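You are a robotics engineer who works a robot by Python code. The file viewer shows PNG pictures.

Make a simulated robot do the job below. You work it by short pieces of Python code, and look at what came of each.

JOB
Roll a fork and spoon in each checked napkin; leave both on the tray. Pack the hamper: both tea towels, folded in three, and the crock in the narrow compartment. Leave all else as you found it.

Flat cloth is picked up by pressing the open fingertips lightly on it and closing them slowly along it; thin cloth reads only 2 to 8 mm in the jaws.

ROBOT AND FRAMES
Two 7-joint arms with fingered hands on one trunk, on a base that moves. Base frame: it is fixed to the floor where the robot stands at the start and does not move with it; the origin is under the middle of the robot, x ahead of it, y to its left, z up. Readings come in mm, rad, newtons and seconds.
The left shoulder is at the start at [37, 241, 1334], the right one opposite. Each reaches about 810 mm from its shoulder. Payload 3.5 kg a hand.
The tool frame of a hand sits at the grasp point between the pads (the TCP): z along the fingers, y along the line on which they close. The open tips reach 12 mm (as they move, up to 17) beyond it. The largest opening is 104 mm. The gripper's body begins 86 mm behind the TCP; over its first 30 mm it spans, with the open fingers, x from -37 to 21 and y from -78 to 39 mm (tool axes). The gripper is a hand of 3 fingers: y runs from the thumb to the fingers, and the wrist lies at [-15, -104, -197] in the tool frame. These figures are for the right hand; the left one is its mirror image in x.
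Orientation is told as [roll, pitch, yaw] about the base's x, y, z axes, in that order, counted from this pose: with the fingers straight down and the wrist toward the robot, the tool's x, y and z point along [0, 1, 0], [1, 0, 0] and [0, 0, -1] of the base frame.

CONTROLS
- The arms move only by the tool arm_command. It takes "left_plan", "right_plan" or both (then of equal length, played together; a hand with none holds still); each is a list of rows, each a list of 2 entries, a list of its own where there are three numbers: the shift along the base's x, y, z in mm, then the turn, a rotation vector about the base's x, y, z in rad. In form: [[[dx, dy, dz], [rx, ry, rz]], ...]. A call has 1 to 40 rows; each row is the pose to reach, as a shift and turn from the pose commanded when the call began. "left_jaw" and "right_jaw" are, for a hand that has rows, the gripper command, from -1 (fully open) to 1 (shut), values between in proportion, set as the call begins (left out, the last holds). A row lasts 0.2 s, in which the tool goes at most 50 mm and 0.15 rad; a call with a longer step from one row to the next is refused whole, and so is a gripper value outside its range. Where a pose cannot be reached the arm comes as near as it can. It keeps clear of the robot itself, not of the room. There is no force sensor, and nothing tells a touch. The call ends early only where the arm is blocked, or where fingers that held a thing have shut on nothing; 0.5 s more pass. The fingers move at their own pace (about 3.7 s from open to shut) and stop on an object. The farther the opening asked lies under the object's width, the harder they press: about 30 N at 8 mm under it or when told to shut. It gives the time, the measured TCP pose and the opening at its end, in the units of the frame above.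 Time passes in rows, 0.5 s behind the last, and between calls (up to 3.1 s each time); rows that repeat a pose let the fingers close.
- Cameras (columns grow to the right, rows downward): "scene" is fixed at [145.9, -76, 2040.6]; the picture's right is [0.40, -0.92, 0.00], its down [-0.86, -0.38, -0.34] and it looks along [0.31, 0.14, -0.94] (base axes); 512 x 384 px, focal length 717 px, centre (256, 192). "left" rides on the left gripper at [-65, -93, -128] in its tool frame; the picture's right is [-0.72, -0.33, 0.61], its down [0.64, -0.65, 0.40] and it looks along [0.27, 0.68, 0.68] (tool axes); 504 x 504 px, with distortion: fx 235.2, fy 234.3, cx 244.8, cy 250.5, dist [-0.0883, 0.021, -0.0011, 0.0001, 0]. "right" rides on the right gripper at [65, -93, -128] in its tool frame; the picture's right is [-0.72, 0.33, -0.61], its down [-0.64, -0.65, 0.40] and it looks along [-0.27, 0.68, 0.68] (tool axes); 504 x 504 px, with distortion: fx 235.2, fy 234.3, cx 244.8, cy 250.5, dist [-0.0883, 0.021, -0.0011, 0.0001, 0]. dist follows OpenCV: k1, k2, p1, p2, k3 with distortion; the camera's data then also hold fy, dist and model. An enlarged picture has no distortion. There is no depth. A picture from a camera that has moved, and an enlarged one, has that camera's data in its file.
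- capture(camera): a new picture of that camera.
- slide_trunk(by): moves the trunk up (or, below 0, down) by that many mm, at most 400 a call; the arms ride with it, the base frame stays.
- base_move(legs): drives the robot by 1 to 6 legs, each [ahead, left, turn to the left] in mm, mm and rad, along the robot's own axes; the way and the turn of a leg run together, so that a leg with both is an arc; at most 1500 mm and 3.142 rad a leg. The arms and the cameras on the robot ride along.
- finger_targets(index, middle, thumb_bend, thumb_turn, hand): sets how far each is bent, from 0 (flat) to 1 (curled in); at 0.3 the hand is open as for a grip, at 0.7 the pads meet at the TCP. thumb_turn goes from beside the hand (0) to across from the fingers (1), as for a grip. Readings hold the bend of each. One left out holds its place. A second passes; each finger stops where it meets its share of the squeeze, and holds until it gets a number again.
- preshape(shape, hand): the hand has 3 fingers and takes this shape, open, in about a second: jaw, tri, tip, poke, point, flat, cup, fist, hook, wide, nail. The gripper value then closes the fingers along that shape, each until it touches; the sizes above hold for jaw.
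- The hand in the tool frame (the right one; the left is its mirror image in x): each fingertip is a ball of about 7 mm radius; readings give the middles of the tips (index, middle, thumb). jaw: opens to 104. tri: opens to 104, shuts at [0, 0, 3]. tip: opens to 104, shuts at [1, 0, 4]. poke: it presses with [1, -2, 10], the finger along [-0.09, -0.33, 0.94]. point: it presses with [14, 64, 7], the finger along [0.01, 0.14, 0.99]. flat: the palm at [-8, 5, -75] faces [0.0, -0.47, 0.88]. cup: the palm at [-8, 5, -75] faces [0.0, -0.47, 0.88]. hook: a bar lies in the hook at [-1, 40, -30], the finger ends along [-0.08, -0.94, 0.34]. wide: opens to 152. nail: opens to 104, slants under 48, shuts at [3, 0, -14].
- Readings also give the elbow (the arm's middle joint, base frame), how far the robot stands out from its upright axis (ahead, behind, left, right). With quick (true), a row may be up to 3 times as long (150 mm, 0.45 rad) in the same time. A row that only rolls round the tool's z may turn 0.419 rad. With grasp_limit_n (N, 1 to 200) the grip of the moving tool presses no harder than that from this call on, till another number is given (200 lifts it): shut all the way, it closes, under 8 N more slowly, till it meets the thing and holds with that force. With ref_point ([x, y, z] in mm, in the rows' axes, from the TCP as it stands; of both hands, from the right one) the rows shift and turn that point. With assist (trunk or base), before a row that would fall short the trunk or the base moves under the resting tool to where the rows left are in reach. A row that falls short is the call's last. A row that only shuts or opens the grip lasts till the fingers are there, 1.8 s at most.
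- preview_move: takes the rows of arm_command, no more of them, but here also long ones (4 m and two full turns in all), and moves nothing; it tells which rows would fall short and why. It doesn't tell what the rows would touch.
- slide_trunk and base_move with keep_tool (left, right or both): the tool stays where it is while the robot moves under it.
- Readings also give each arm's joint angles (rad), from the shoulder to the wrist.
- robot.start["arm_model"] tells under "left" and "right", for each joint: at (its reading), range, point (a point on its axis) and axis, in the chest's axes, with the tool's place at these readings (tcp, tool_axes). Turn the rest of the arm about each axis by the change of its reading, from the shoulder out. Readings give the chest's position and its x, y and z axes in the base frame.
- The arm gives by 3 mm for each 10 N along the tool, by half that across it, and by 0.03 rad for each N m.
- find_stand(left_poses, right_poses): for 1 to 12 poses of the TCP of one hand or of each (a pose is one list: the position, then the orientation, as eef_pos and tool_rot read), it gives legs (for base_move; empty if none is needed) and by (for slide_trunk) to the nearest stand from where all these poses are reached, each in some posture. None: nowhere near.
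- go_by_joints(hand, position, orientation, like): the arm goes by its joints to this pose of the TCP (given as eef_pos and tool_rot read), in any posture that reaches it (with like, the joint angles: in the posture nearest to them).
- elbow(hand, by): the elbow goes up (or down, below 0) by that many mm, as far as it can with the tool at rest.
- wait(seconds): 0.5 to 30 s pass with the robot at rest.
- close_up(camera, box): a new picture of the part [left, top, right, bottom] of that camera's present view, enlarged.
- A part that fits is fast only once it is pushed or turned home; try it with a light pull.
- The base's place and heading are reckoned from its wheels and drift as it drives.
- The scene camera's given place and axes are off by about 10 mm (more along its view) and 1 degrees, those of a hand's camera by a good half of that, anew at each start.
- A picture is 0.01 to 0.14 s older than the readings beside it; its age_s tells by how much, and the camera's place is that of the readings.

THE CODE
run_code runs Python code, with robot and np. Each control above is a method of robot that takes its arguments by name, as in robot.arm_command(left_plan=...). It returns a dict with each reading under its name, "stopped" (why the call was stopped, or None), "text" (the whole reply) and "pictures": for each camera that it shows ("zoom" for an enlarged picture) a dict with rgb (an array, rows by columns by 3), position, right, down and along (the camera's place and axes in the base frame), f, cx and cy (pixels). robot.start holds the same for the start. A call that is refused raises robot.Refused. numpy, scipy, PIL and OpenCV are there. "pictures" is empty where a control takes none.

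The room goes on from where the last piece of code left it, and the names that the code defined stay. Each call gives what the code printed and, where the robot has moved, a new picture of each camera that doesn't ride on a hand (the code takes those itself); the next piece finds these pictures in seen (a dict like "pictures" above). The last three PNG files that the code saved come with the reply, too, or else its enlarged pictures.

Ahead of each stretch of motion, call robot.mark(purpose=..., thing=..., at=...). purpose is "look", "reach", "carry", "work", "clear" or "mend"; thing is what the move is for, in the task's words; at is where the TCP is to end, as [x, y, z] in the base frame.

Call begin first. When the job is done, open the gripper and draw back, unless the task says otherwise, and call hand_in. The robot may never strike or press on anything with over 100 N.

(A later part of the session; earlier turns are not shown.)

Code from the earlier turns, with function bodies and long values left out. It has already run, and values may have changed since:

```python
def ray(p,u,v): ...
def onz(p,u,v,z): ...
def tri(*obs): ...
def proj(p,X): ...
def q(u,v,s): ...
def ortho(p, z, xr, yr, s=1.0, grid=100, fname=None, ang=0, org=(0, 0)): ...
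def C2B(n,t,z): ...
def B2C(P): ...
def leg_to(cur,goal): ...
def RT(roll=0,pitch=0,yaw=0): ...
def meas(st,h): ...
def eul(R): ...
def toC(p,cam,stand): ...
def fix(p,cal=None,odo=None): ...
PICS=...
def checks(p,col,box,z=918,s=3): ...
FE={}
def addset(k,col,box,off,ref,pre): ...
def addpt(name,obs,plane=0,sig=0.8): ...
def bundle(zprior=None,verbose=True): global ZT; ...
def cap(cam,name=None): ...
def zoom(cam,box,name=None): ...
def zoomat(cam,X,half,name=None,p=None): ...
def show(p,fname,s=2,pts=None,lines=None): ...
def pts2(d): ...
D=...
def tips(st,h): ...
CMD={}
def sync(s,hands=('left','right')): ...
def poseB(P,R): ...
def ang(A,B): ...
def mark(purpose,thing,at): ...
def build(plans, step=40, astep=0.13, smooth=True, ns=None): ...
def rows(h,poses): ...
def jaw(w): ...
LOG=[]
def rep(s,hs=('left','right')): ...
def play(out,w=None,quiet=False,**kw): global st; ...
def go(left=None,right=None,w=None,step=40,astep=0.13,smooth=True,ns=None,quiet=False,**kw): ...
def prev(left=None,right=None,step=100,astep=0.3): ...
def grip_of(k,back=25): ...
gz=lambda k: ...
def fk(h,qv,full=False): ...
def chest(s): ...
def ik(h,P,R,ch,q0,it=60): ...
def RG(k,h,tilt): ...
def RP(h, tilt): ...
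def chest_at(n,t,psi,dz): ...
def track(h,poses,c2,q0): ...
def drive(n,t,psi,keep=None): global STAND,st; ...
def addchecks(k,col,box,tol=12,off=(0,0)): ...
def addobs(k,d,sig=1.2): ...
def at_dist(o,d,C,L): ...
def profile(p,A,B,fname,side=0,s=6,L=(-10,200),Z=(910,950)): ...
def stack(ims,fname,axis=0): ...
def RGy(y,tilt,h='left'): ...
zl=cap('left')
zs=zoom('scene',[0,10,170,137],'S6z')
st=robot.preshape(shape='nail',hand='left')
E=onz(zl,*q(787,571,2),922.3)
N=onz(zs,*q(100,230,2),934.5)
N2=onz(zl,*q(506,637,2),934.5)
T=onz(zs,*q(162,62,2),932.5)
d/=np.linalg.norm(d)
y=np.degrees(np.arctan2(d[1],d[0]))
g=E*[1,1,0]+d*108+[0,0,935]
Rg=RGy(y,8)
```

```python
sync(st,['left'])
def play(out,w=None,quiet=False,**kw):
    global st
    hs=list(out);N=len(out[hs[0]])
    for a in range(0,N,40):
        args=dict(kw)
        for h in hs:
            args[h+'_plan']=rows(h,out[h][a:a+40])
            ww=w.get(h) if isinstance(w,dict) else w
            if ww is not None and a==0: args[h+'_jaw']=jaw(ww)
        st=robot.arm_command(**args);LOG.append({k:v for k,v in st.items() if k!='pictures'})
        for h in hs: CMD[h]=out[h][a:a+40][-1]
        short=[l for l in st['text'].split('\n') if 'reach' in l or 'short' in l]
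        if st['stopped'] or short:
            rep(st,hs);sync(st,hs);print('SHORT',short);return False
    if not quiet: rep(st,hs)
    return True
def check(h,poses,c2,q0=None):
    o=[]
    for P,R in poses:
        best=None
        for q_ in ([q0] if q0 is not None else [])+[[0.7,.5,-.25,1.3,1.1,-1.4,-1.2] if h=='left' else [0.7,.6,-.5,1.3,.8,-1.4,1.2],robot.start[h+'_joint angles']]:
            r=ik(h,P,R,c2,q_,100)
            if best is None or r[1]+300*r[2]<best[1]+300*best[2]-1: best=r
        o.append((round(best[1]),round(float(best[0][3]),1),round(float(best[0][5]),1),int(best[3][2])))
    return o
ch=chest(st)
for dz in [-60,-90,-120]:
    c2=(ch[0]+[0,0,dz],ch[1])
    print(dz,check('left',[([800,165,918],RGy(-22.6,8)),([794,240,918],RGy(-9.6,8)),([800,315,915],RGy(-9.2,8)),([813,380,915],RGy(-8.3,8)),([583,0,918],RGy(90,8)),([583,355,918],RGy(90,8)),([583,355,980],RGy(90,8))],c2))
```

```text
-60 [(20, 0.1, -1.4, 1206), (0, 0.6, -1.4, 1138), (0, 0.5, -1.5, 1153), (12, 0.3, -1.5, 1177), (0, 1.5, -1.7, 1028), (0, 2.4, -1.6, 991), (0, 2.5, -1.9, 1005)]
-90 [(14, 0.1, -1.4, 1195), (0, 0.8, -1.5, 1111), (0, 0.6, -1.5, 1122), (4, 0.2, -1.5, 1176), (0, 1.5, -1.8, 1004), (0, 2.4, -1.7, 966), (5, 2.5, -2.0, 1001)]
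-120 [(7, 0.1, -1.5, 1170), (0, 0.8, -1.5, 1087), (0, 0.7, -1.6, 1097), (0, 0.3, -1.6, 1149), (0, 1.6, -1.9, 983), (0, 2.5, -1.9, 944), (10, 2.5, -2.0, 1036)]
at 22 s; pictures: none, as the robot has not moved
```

```python
def trunk(by,keep=None):
    global st
    st=robot.slide_trunk(by=by,**({'keep_tool':keep} if keep else {}));sync(st);print(chest(st)[0],np.degrees(np.arcsin(-chest(st)[1][2,0])),st['stopped']);rep(st)
trunk(-95,'both')
ch=chest(st)
g=E*[1,1,0]+d*106+[0,0,0]
for yy,tl in [(-22,8),(-18,10),(-18,12),(-15,10)]: print(yy,tl,check('left',[(g+[0,0,918],RGy(yy,tl))],ch))
print(g,st['left_gripper_width'],st['left_fingertips'])
show(zoomat('left',CMD['left'][0],70,'L7z'),'b.png',pts=tips(st,'left'))
```

```text
[ 132.767  162.03  1242.5  ] 5.727653708505977 None
left [789.  167.9 966.4] [   8.1   -0.1 -103.8] err [0. 0. 0.] w 20.2 tips [[-3.4, 17.2, -14.7], [8.6, -4.2, -47.0], [-1.4, -17.7, -14.2]]
right [ 354.4 -192.4 1078. ] [  0.1   0.  -30. ] err [0. 0. 0.] w 103.7 tips [[6.3, 58.7, 2.8], [-10.7, 59.3, 4.0], [-0.4, -58.6, 2.3]]
-22 8 [(0, 0.5, -1.5, 1140)]
-18 10 [(0, 0.7, -1.5, 1112)]
-18 12 [(0, 0.8, -1.5, 1102)]
-15 10 [(0, 0.8, -1.5, 1104)]
[797.906 165.545   0.   ] 20.2 [[-3.4, 17.2, -14.7], [8.6, -4.2, -47.0], [-1.4, -17.7, -14.2]]
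at 24 s; pictures: scene, b.png
```

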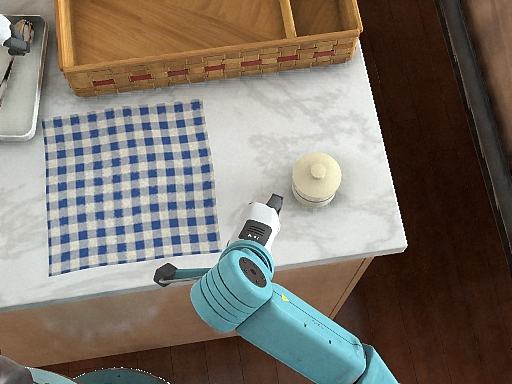

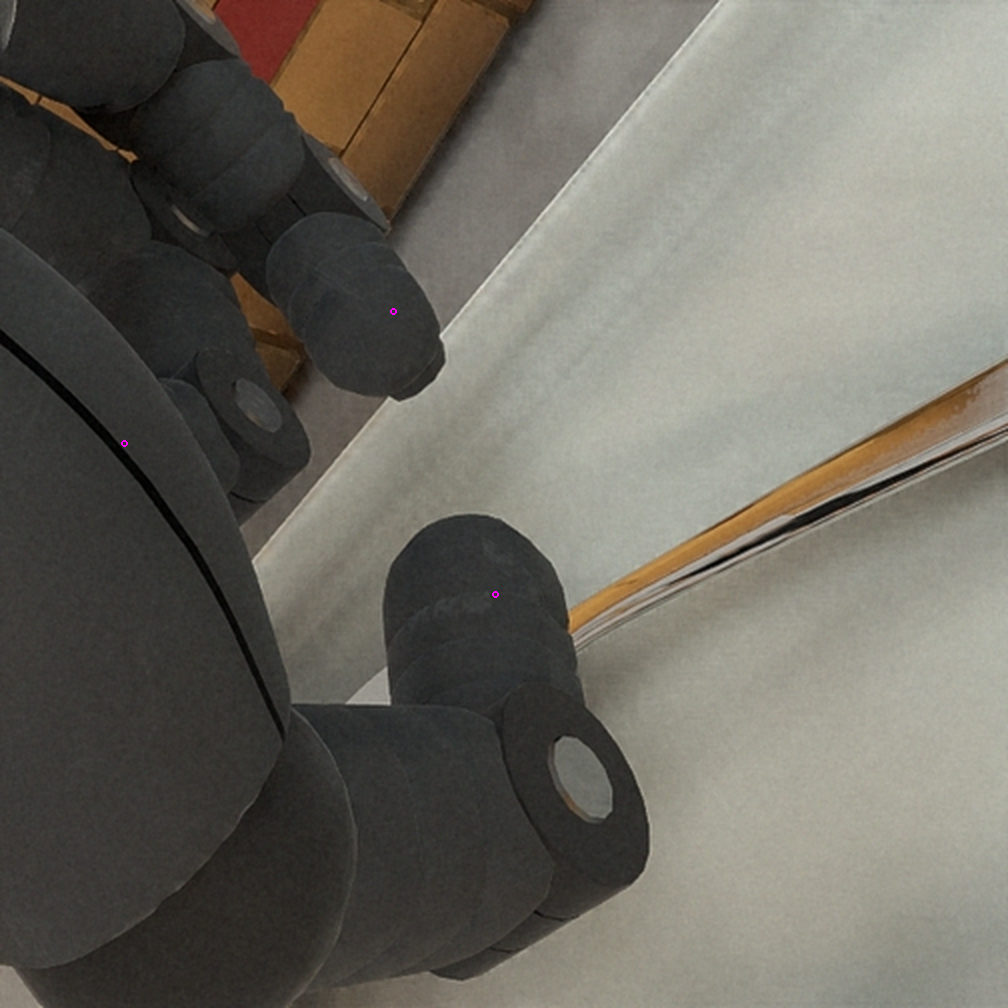

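```python
NP=np.array([-2.5,0,-11.2])
Hh=E*[1,1,0]+d*110+[0,0,933.3];Rg=RGy(-22.5,8);g=Hh-Rg@NP
go(left=[(g+[0,0,16],Rg),(g,Rg)],step=[20,8])
a=show(zoomat('left',CMD['left'][0]+[0,0,10],60),None,pts=tips(st,'left'))
go(left=[(g,Rg)],ns=[3],w=0,grasp_limit_n=8,smooth=False)
b=show(zoomat('left',CMD['left'][0]+[0,0,10],60),'b.png',pts=tips(st,'left'));a.save('a.png')
```

```text
left [803.9 161.9 921.4] [   7.9    0.2 -112.5] err [-1.5 -0.6 -1.2] w 20.2 tips [[-3.4, 17.2, -14.7], [8.6, -4.2, -47.0], [-1.4, -17.7, -14.2]]
left [803.8 162.  921.9] [   7.8    0.2 -112.5] err [-1.5 -0.4 -0.7] w 0.3 tips [[-3.5, 4.8, -13.7], [9.3, -4.0, -55.3], [-2.7, -11.3, -16.6]]
at 28 s; pictures: scene, b.png, a.png
```

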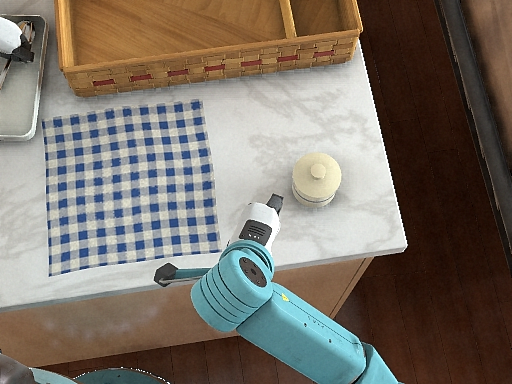

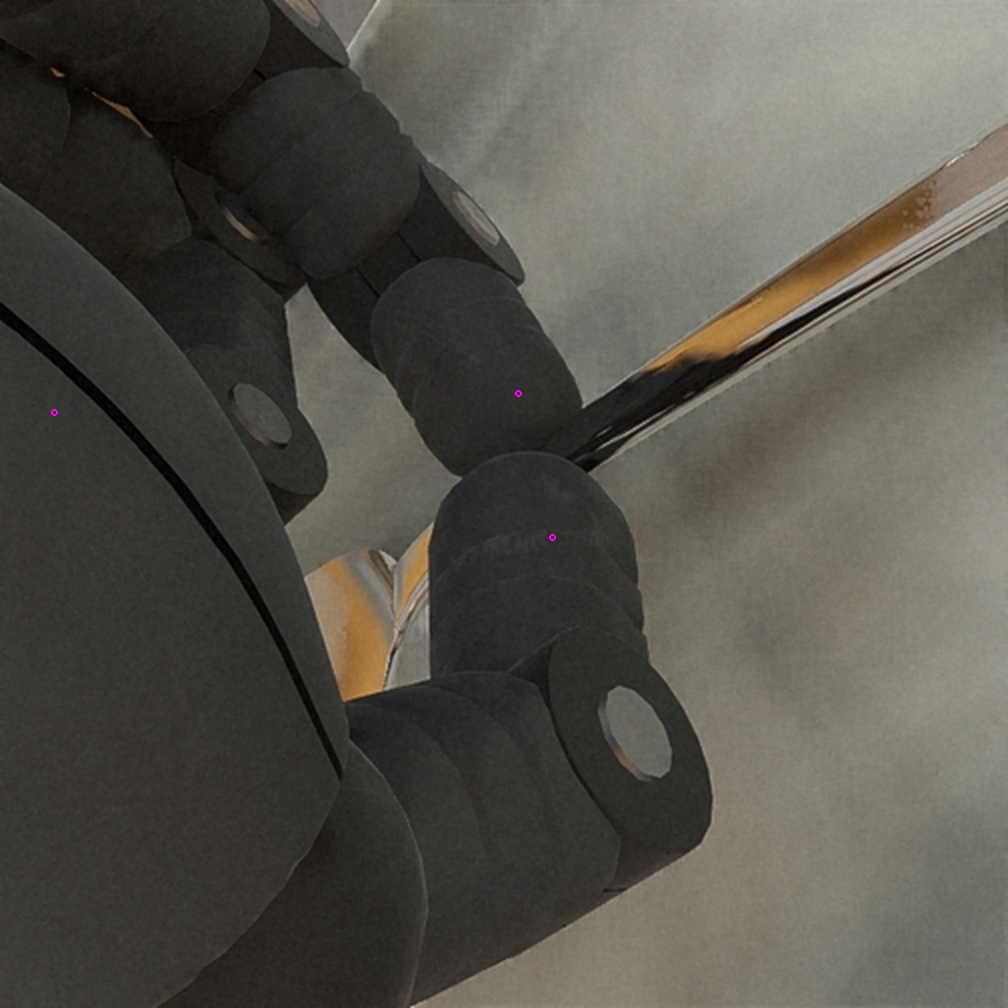

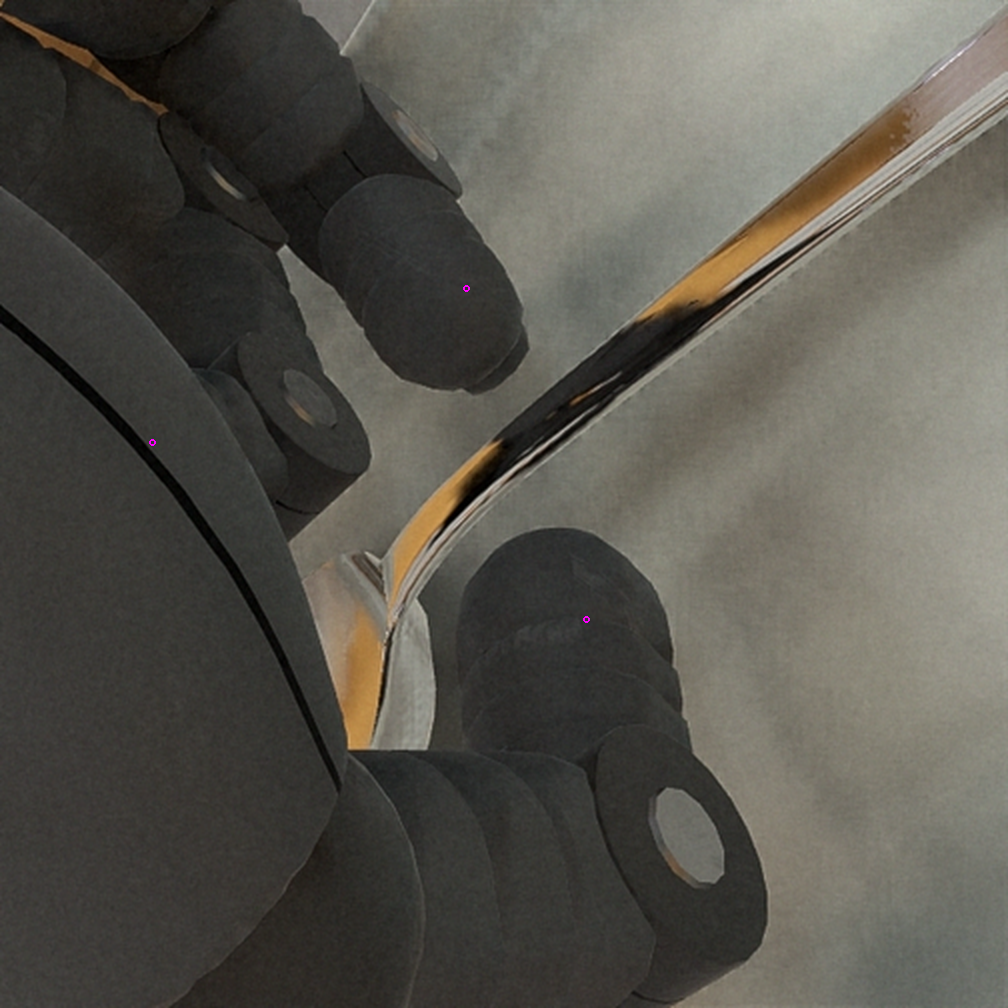

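```python
mark('carry','spoon',[583,-5,920])
a=zoomat('left',CMD['left'][0]+[0,0,10],160)
go(left=[(g+[0,0,24],Rg)],step=8)
b=zoomat('left',CMD['left'][0]+[0,0,10],160);show(a,'a.png');show(b,'b.png')
```

```text
left [804.8 162.2 944.6] [   7.8    0.2 -112.5] err [-0.6 -0.3 -2. ] w 0.0 tips [[-3.2, 4.4, -13.2], [8.8, -2.8, -55.0], [-3.5, -9.3, -15.5]]
at 29 s; pictures: scene, a.png, b.png
```

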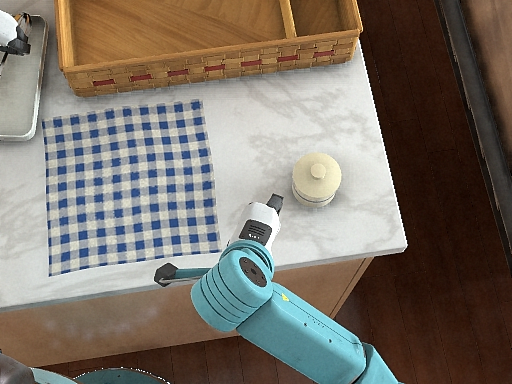

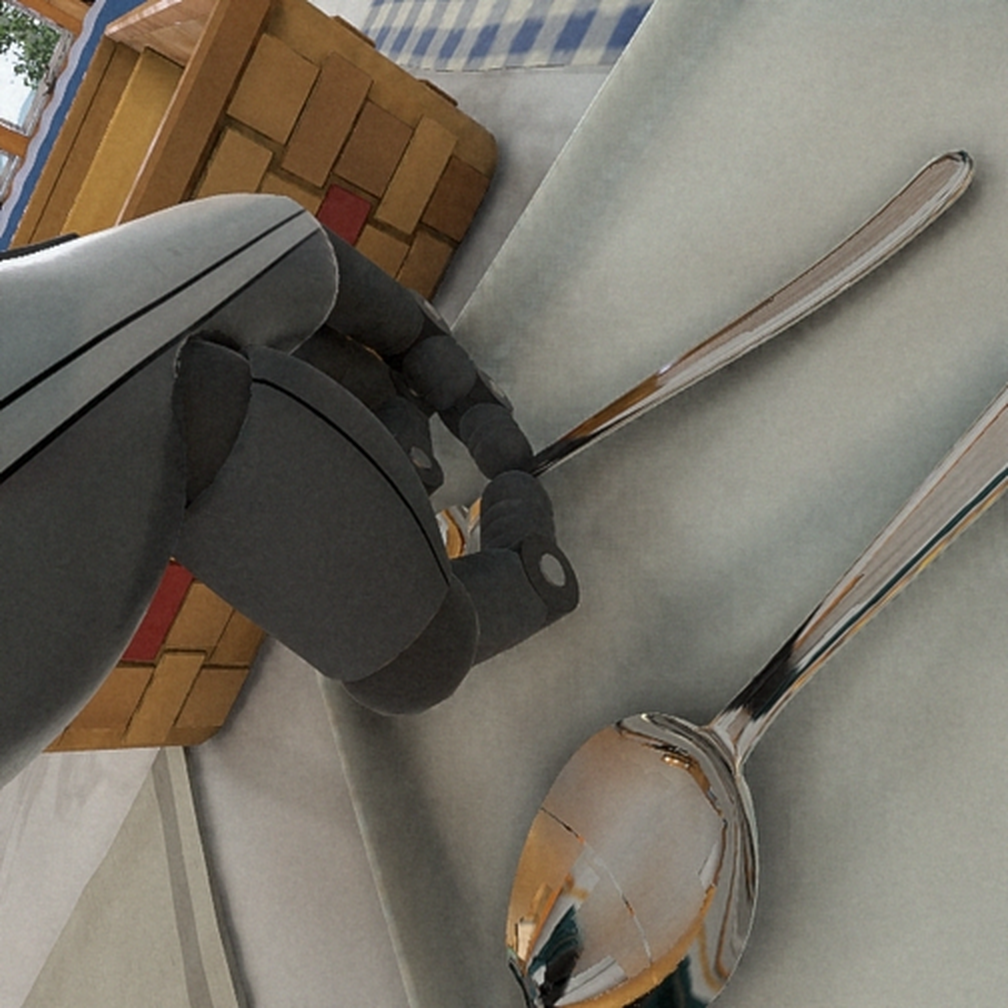

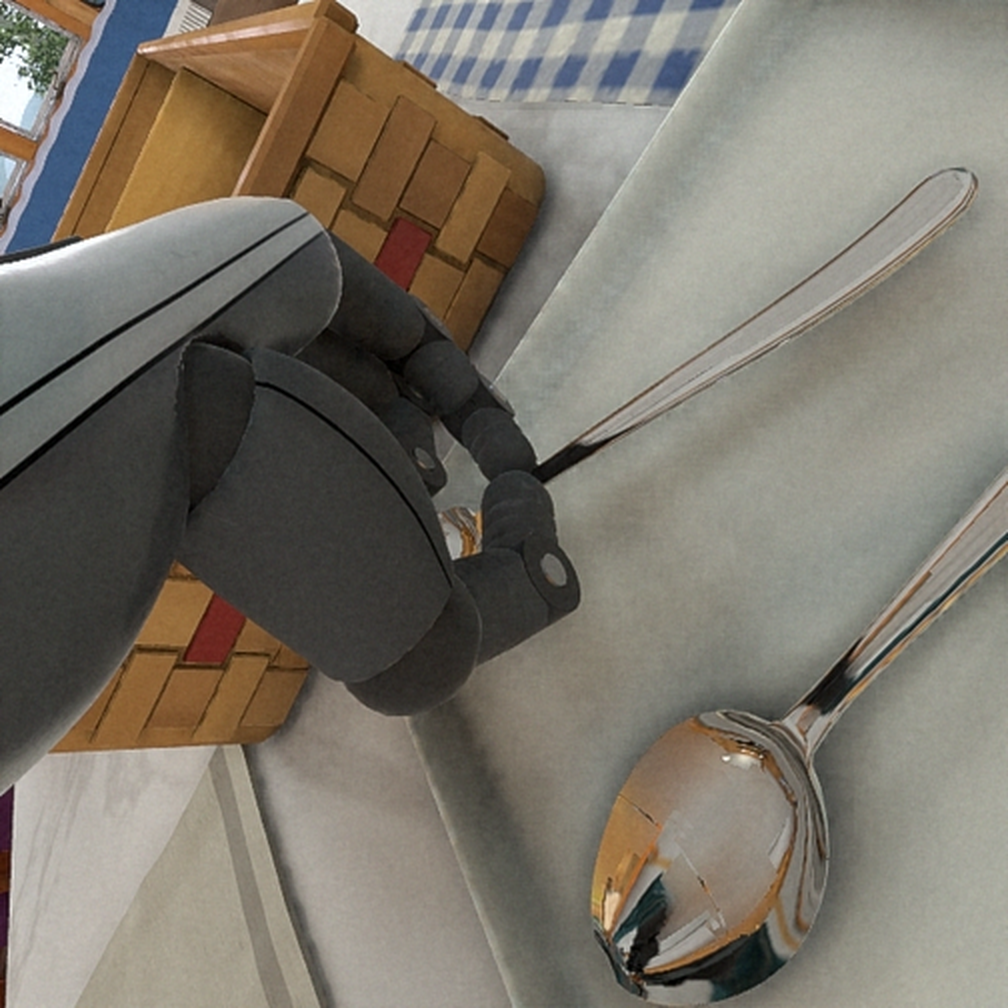

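```python
NB=582
Rp=RGy(89.3,8);pl=np.array([NB+2,5,921])
go(left=[(g+[-10,0,55],Rg),([690,150,985],RGy(15,8)),([600,50,965],RGy(70,8)),(pl+[0,0,16],Rp)],step=[18,28,28,20],astep=0.11)
zs=zoom('scene',[20,60,240,225]);show(zs,'a.png');zl=zoomat('left',CMD['left'][0]+[0,0,10],160);show(zl,'b.png')
```

```text
left [584.3   5.  935.6] [ 8.   0.1 -0.8] err [ 0.3 -0.  -1.4] w 0.0 tips [[-3.2, 4.4, -13.2], [8.8, -2.8, -55.0], [-3.5, -9.3, -15.5]]
at 34 s; pictures: scene, a.png, b.png
```

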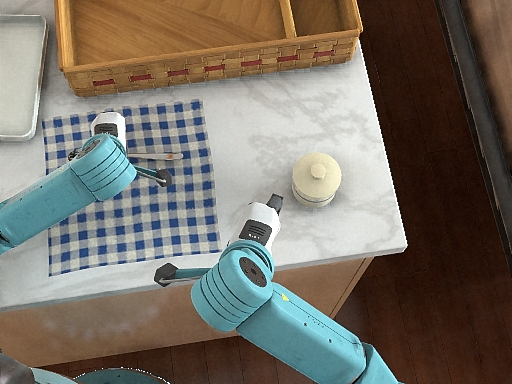

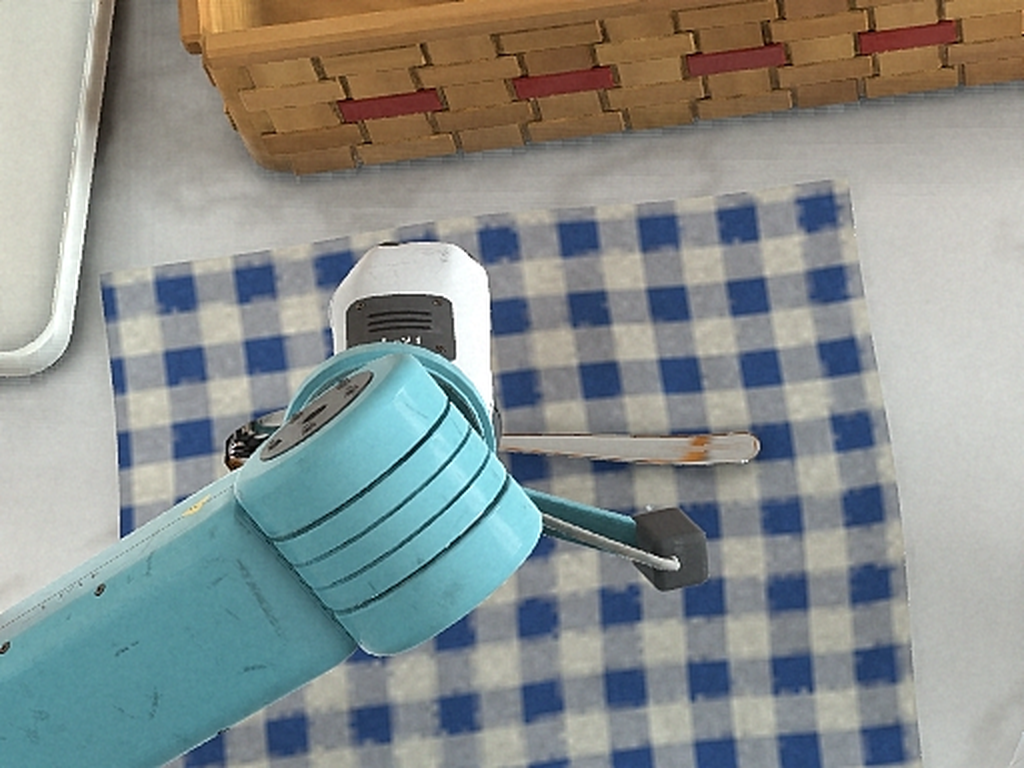

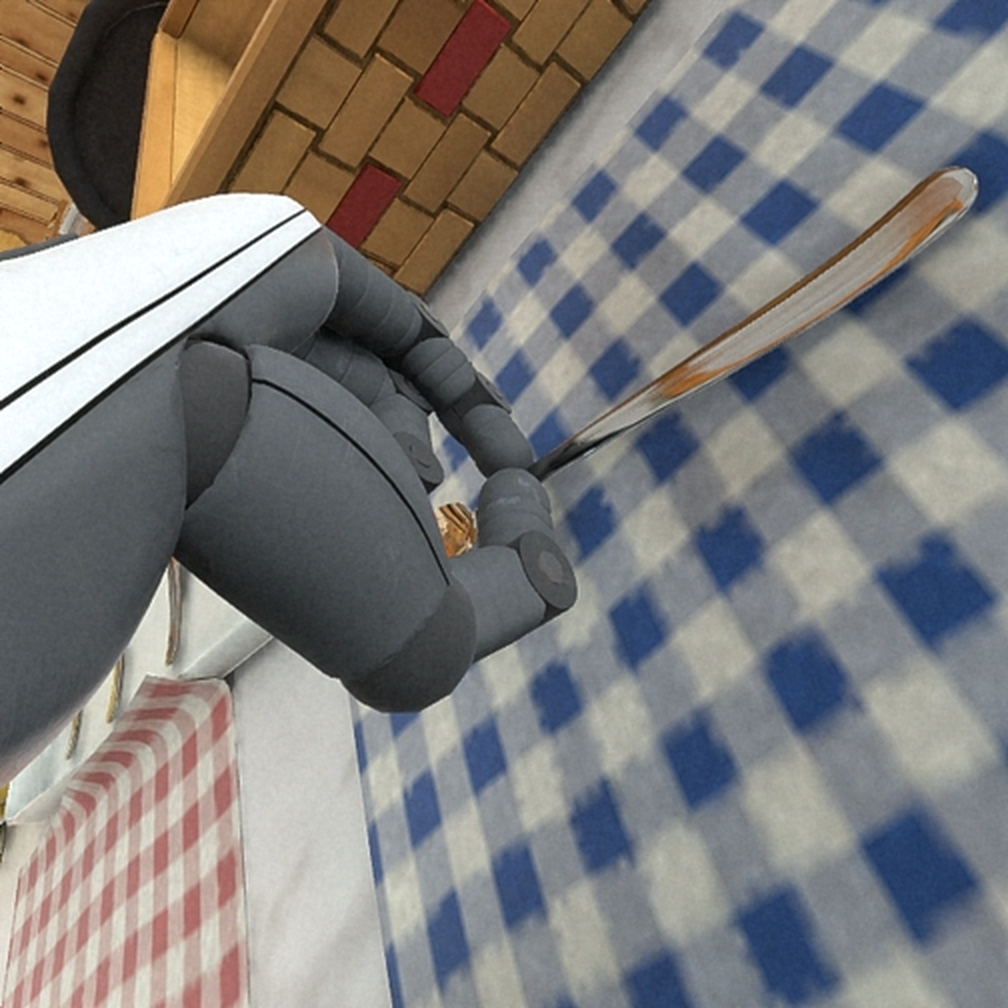

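```python
P,R=meas(st,'left')
Ee,e=tri((zl,*q(968,175,2)),(zs,*q(758,447,2)));Tt=onz(zs,*q(227,448,2),946);print(Ee,e,Tt,R.T@(Ee-P),R.T@(Tt-P))
yy=np.degrees(np.arctan2(*(Tt-Ee)[[1,0]]));print(yy)
dy=89.3-yy
Rp2=RGy(89.3+dy,8);pl=np.array([NB+3,2,921.5])
go(left=[(pl+[0,0,6],Rp2),(pl,Rp2)],step=[8,6])
mark('clear','spoon',pl+[0,0,30])
go(left=[(pl,Rp2)],ns=[3],w=20,smooth=False)
def gp(k,s,zc,tilt=8):
    e,n=FE[k+'end'][0],FE[k+'neck'][0];d=(n-e)*[1,1,0];d/=np.linalg.norm(d);y=np.degrees(np.arctan2(d[1],d[0]));R=RGy(y,tilt)
    return e*[1,1,0]+d*s+[0,0,zc]-R@NP,R
g,Rg=gp('f1',102,929.8,7)
mark('reach','fork',g)
go(left=[(pl+[0,0,25],Rp2),([670,180,990],RGy(40,8)),(g+[-25,-5,60],Rg),(g+[0,0,22],Rg)],step=[12,45,45,25],astep=0.145)
zl=zoomat('left',CMD['left'][0]+[0,0,-10],150,'L8z');show(zl,'b.png',pts=[FE[k][0] for k in D])
```

```text
[ 569.845 -108.719  929.414] [0.5, 0.5] [590.7    77.815 946.   ] [-113.647  -12.83    -9.742] [73.652  5.386 -0.134]
83.62063056774025
left [584.7   1.5 921. ] [7.9 0.1 4.6] err [-0.3 -0.5 -0.5] w 0.0 tips [[-4.0, 4.4, -14.5], [8.8, -2.8, -55.0], [-3.5, -9.3, -15.5]]
left [584.7   1.5 920. ] [8.  0.2 4.6] err [-0.3 -0.5 -1.5] w 19.2 tips [[-2.8, 16.8, -13.0], [10.2, -2.8, -47.2], [-1.6, -18.8, -15.7]]
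left [799.2 315.3 939.7] [  6.8   0.2 -99. ] err [-0.6 -0.3 -1.3] w 19.2 tips [[-2.8, 16.8, -13.0], [10.2, -2.8, -47.2], [-1.6, -18.8, -15.7]]
at 40 s; pictures: scene, b.png
```

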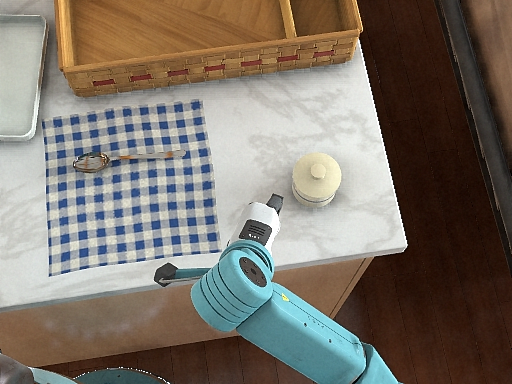

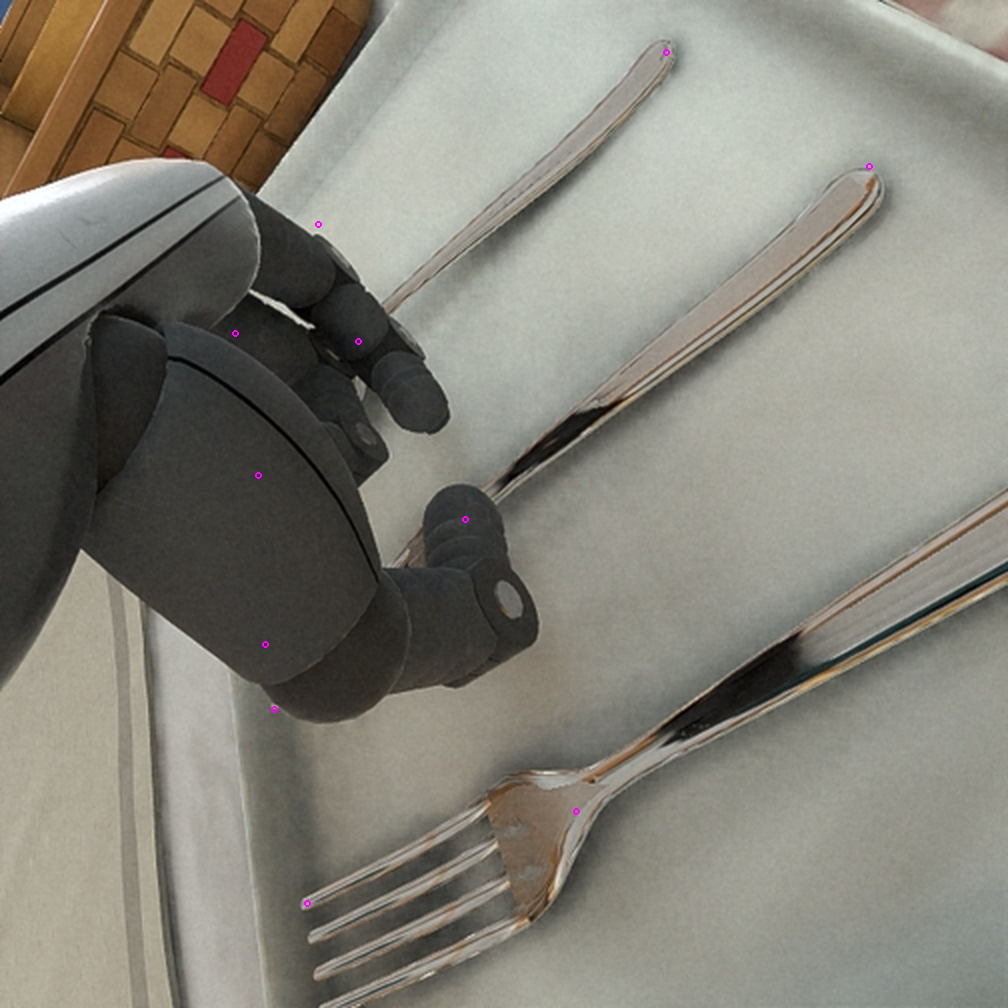

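```python
addobs('L8z',{'f1end':(877,176),'f2neck':(592,789),'f2tb':(305,904),'s2end':(668,45)},2.0)
bundle(zprior=916.0,verbose=False)
for k in D: print(k,FE[k][0])
zl=fix(PICS['L8z'])
stack([profile(zl,FE['f1end'][0],FE['f1neck'][0],None),profile(fix(PICS['R1z']),FE['f1end'][0]-[2.6,2.7,0],FE['f1neck'][0]-[2.6,2.7,0],None),profile(fix(PICS['L0']),FE['f1end'][0]-[0,4,0],FE['f1neck'][0]-[0,4,0],None),profile(zl,FE['s2end'][0],FE['s2neck'][0],None)],'a.png')
ortho(zoom('scene',[20,70,240,235]),925,(480,700),(-180,160),3,grid=50,fname='b.png')
```

```text
s1end [674.466 189.089 922.102]
s1neck [798.373 168.587 934.473]
s1tip [860.356 156.206 932.827]
s2neck [808.907 238.454 936.197]
s2tip [877.265 226.207 929.836]
s2end [686.76  258.71  921.789]
f1neck [811.994 314.234 931.3  ]
f1ta [889.651 310.492 939.248]
f1tb [887.059 291.167 938.424]
f1end [695.363 333.74  923.613]
f2neck [820.975 377.95  931.34 ]
f2ta [898.768 374.617 939.79 ]
f2tb [896.82  355.218 939.232]
f2end [704.725 396.458 924.793]
matc [992.728 385.45  926.083]
redc [653.985 210.98  949.203]
bluec [680.171 125.336 916.877]
at 40 s; pictures: a.png, b.png
```

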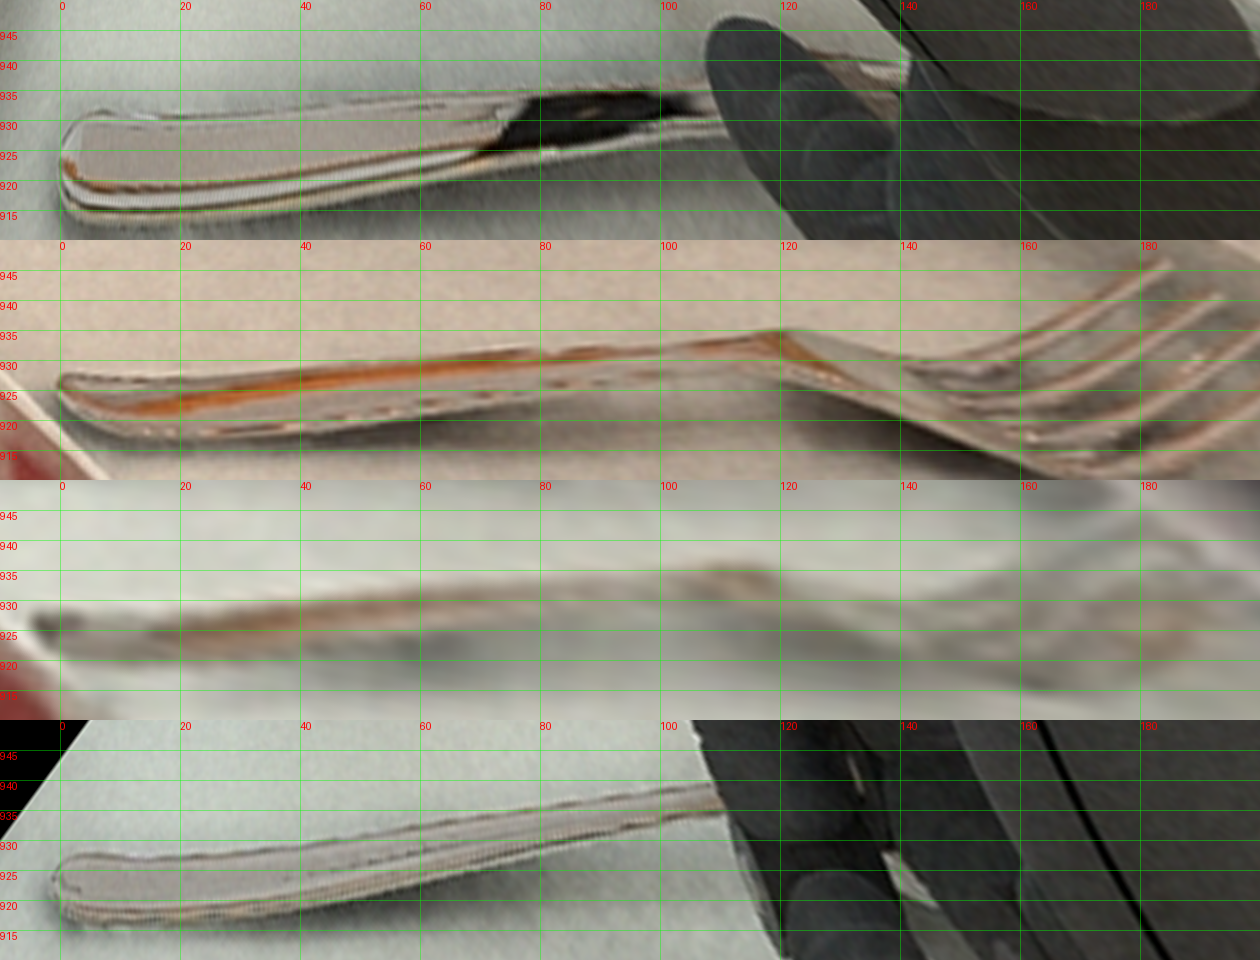

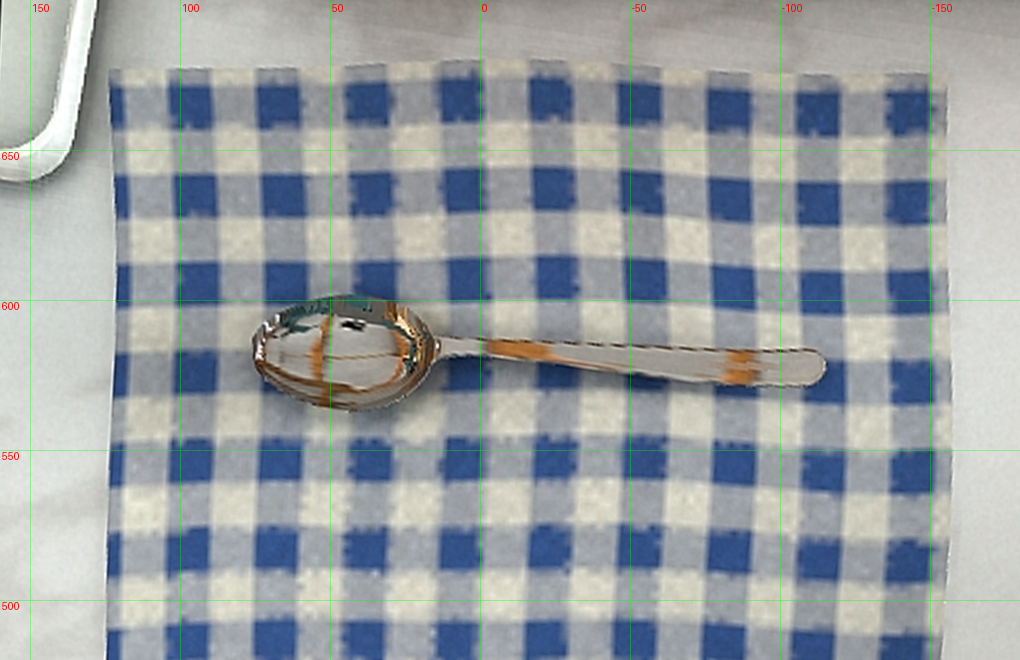

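```python
g,Rg=gp('f1',98,930.3,6)
go(left=[(g+[0,0,8],Rg),(g,Rg)],step=[14,8])
go(left=[(g,Rg)],ns=[3],w=0,grasp_limit_n=8,smooth=False)
a=zoomat('left',CMD['left'][0]+[0,0,10],160)
mark('carry','fork',[583,-15,926])
go(left=[(g+[0,0,24],Rg)],step=8)
b=zoomat('left',CMD['left'][0]+[0,0,10],160);show(a,'a.png');show(b,'b.png')
```

```text
left [795.9 317.1 917.5] [  6.    0.2 -99.4] err [ 0.3  0.1 -1.9] w 19.2 tips [[-2.8, 16.8, -13.0], [10.2, -2.8, -47.2], [-1.6, -18.8, -15.7]]
left [796.  317.1 918.7] [  6.1   0.2 -99.4] err [ 0.4  0.1 -0.7] w 1.4 tips [[-3.6, 5.9, -13.1], [8.0, -3.2, -53.2], [-3.3, -10.9, -15.4]]
left [795.6 316.4 942.3] [  6.1   0.2 -99.4] err [-0.  -0.5 -1.1] w 0.8 tips [[-4.6, 5.7, -13.3], [8.2, -2.5, -55.2], [-2.1, -11.3, -14.2]]
at 44 s; pictures: scene, a.png, b.png
```

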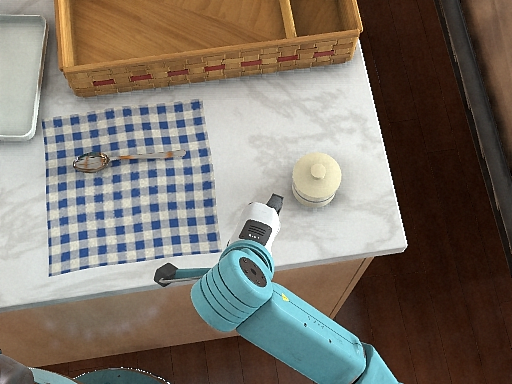

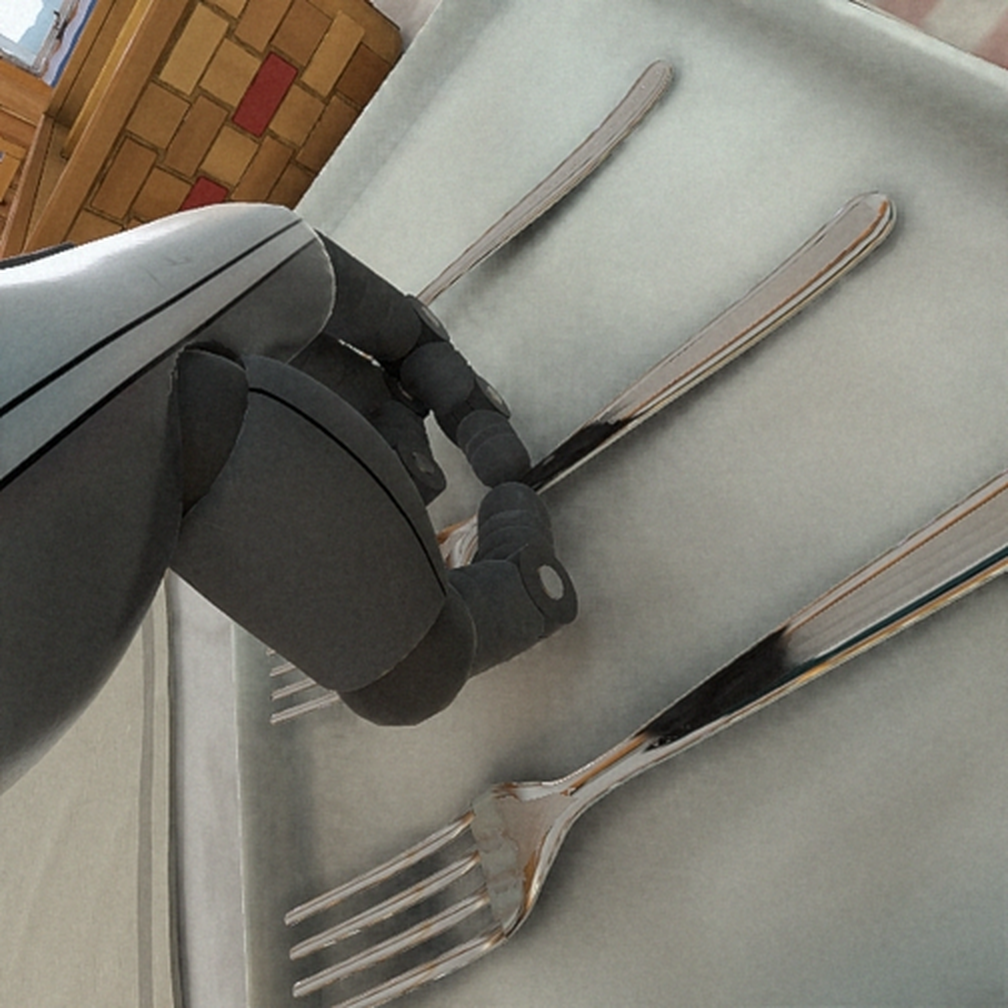

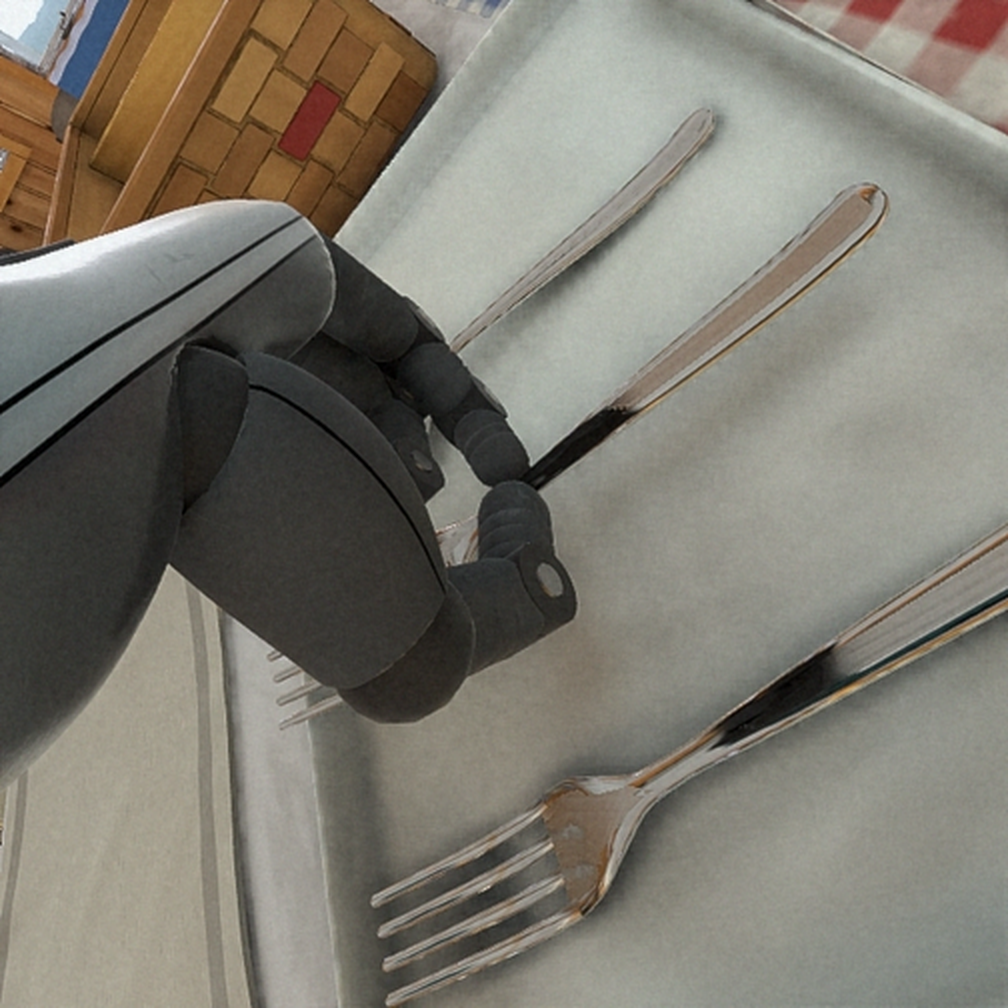

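```python
Rp=RGy(88.5,7);pl=np.array([585,-2,927.7])
go(left=[(g+[-12,0,55],Rg),([680,190,990],RGy(25,7)),([600,50,975],RGy(70,7)),(pl+[0,0,16],Rp)],step=[18,34,34,22],astep=0.12)
zs=zoom('scene',[20,60,240,225]);show(zs,'a.png');zl=zoomat('left',CMD['left'][0]+[0,0,10],160);show(zl,'b.png')
```

```text
left [584.6  -2.6 942.6] [ 6.9 -0.1 -1.6] err [-0.4 -0.6 -1.1] w 0.0 tips [[-3.6, 3.3, -13.9], [8.4, -0.9, -59.1], [-2.7, -11.1, -14.0]]
at 48 s; pictures: scene, a.png, b.png
```

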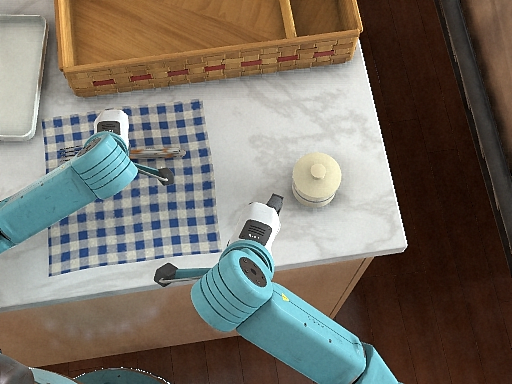

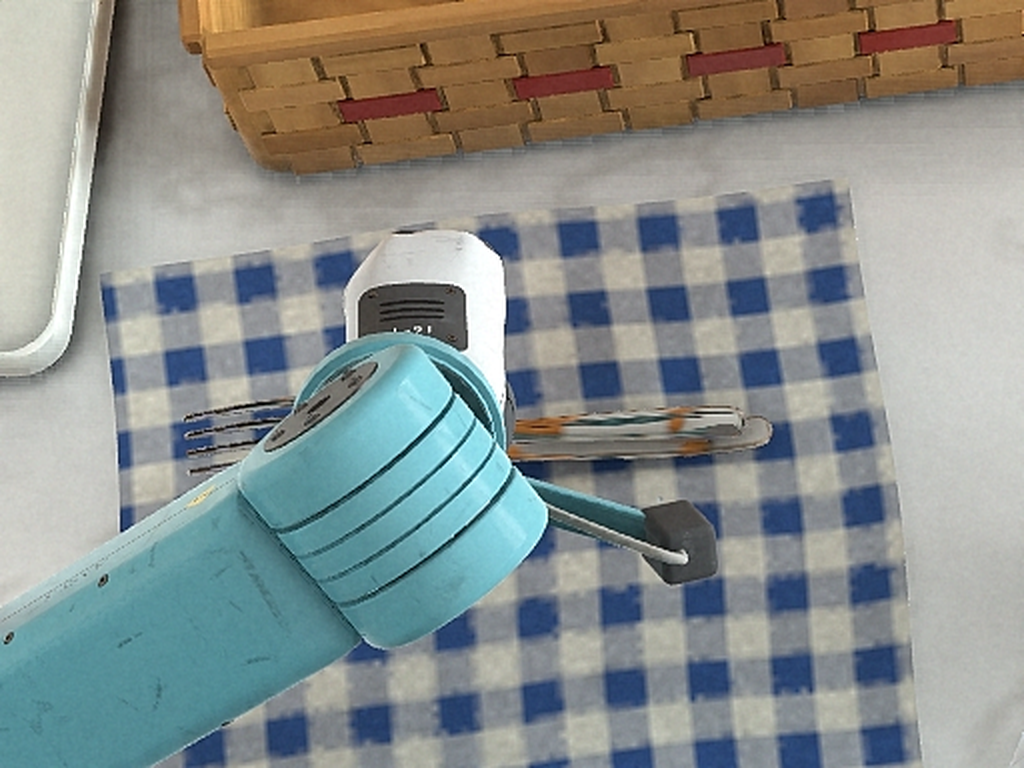

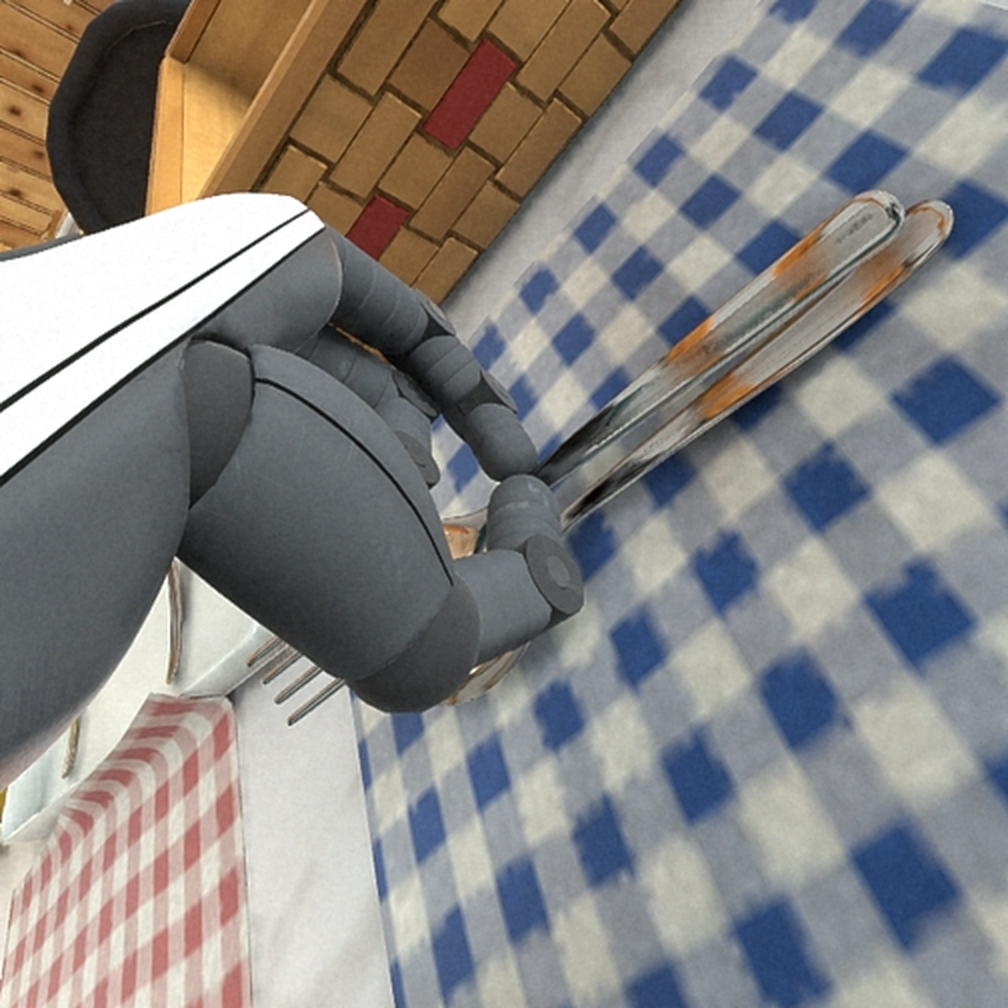

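```python
print(tri((zl,*q(890,203,2)),(zs,*q(742,421,2))),tri((zl,*q(250,662,2)),(zs,*q(185,418,2))),tri((zl,*q(290,722,2)),(zs,*q(189,472,2))))
go(left=[(pl+[0,0,5],Rp),(pl,Rp)],step=[10,5])
mark('clear','fork',pl+[0,0,30])
go(left=[(pl,Rp)],ns=[3],w=20,smooth=False)
g,Rg=gp('s2',110,934.2,8)
mark('reach','spoon',g)
go(left=[(pl+[0,0,25],Rp),([670,140,990],RGy(40,8)),(g+[-25,-5,60],Rg),(g+[0,0,22],Rg)],step=[12,45,45,25],astep=0.145)
zl=zoomat('left',CMD['left'][0]+[0,0,-10],150,'L9z');show(zl,'b.png',pts=[FE[k][0] for k in D])
show(zoom('scene',[40,110,210,237]),'a.png')
```

```text
(array([ 576.652, -104.947,  939.051]), [0.3, 0.3]) (array([590.766,  85.637, 974.842]), [0.1, 0.1]) (array([575.264,  87.991, 963.4  ]), [0.1, 0.1])
left [585.1  -2.7 926.3] [ 6.9 -0.2 -1.7] err [ 0.1 -0.7 -1.4] w 0.0 tips [[-3.6, 3.3, -13.9], [8.4, -0.9, -59.1], [-2.7, -11.1, -14.0]]
left [585.1  -2.7 926.6] [ 6.9 -0.2 -1.7] err [ 0.1 -0.7 -1.1] w 20.5 tips [[-2.1, 17.3, -12.8], [8.8, -3.9, -48.6], [-2.4, -17.8, -15.4]]
left [799.8 239.5 944. ] [  7.7   0.1 -99.4] err [ 0.5 -0.5 -1.5] w 20.5 tips [[-2.1, 17.3, -12.8], [9.4, -3.2, -46.7], [-2.4, -17.8, -15.4]]
at 54 s; pictures: scene, b.png, a.png
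```

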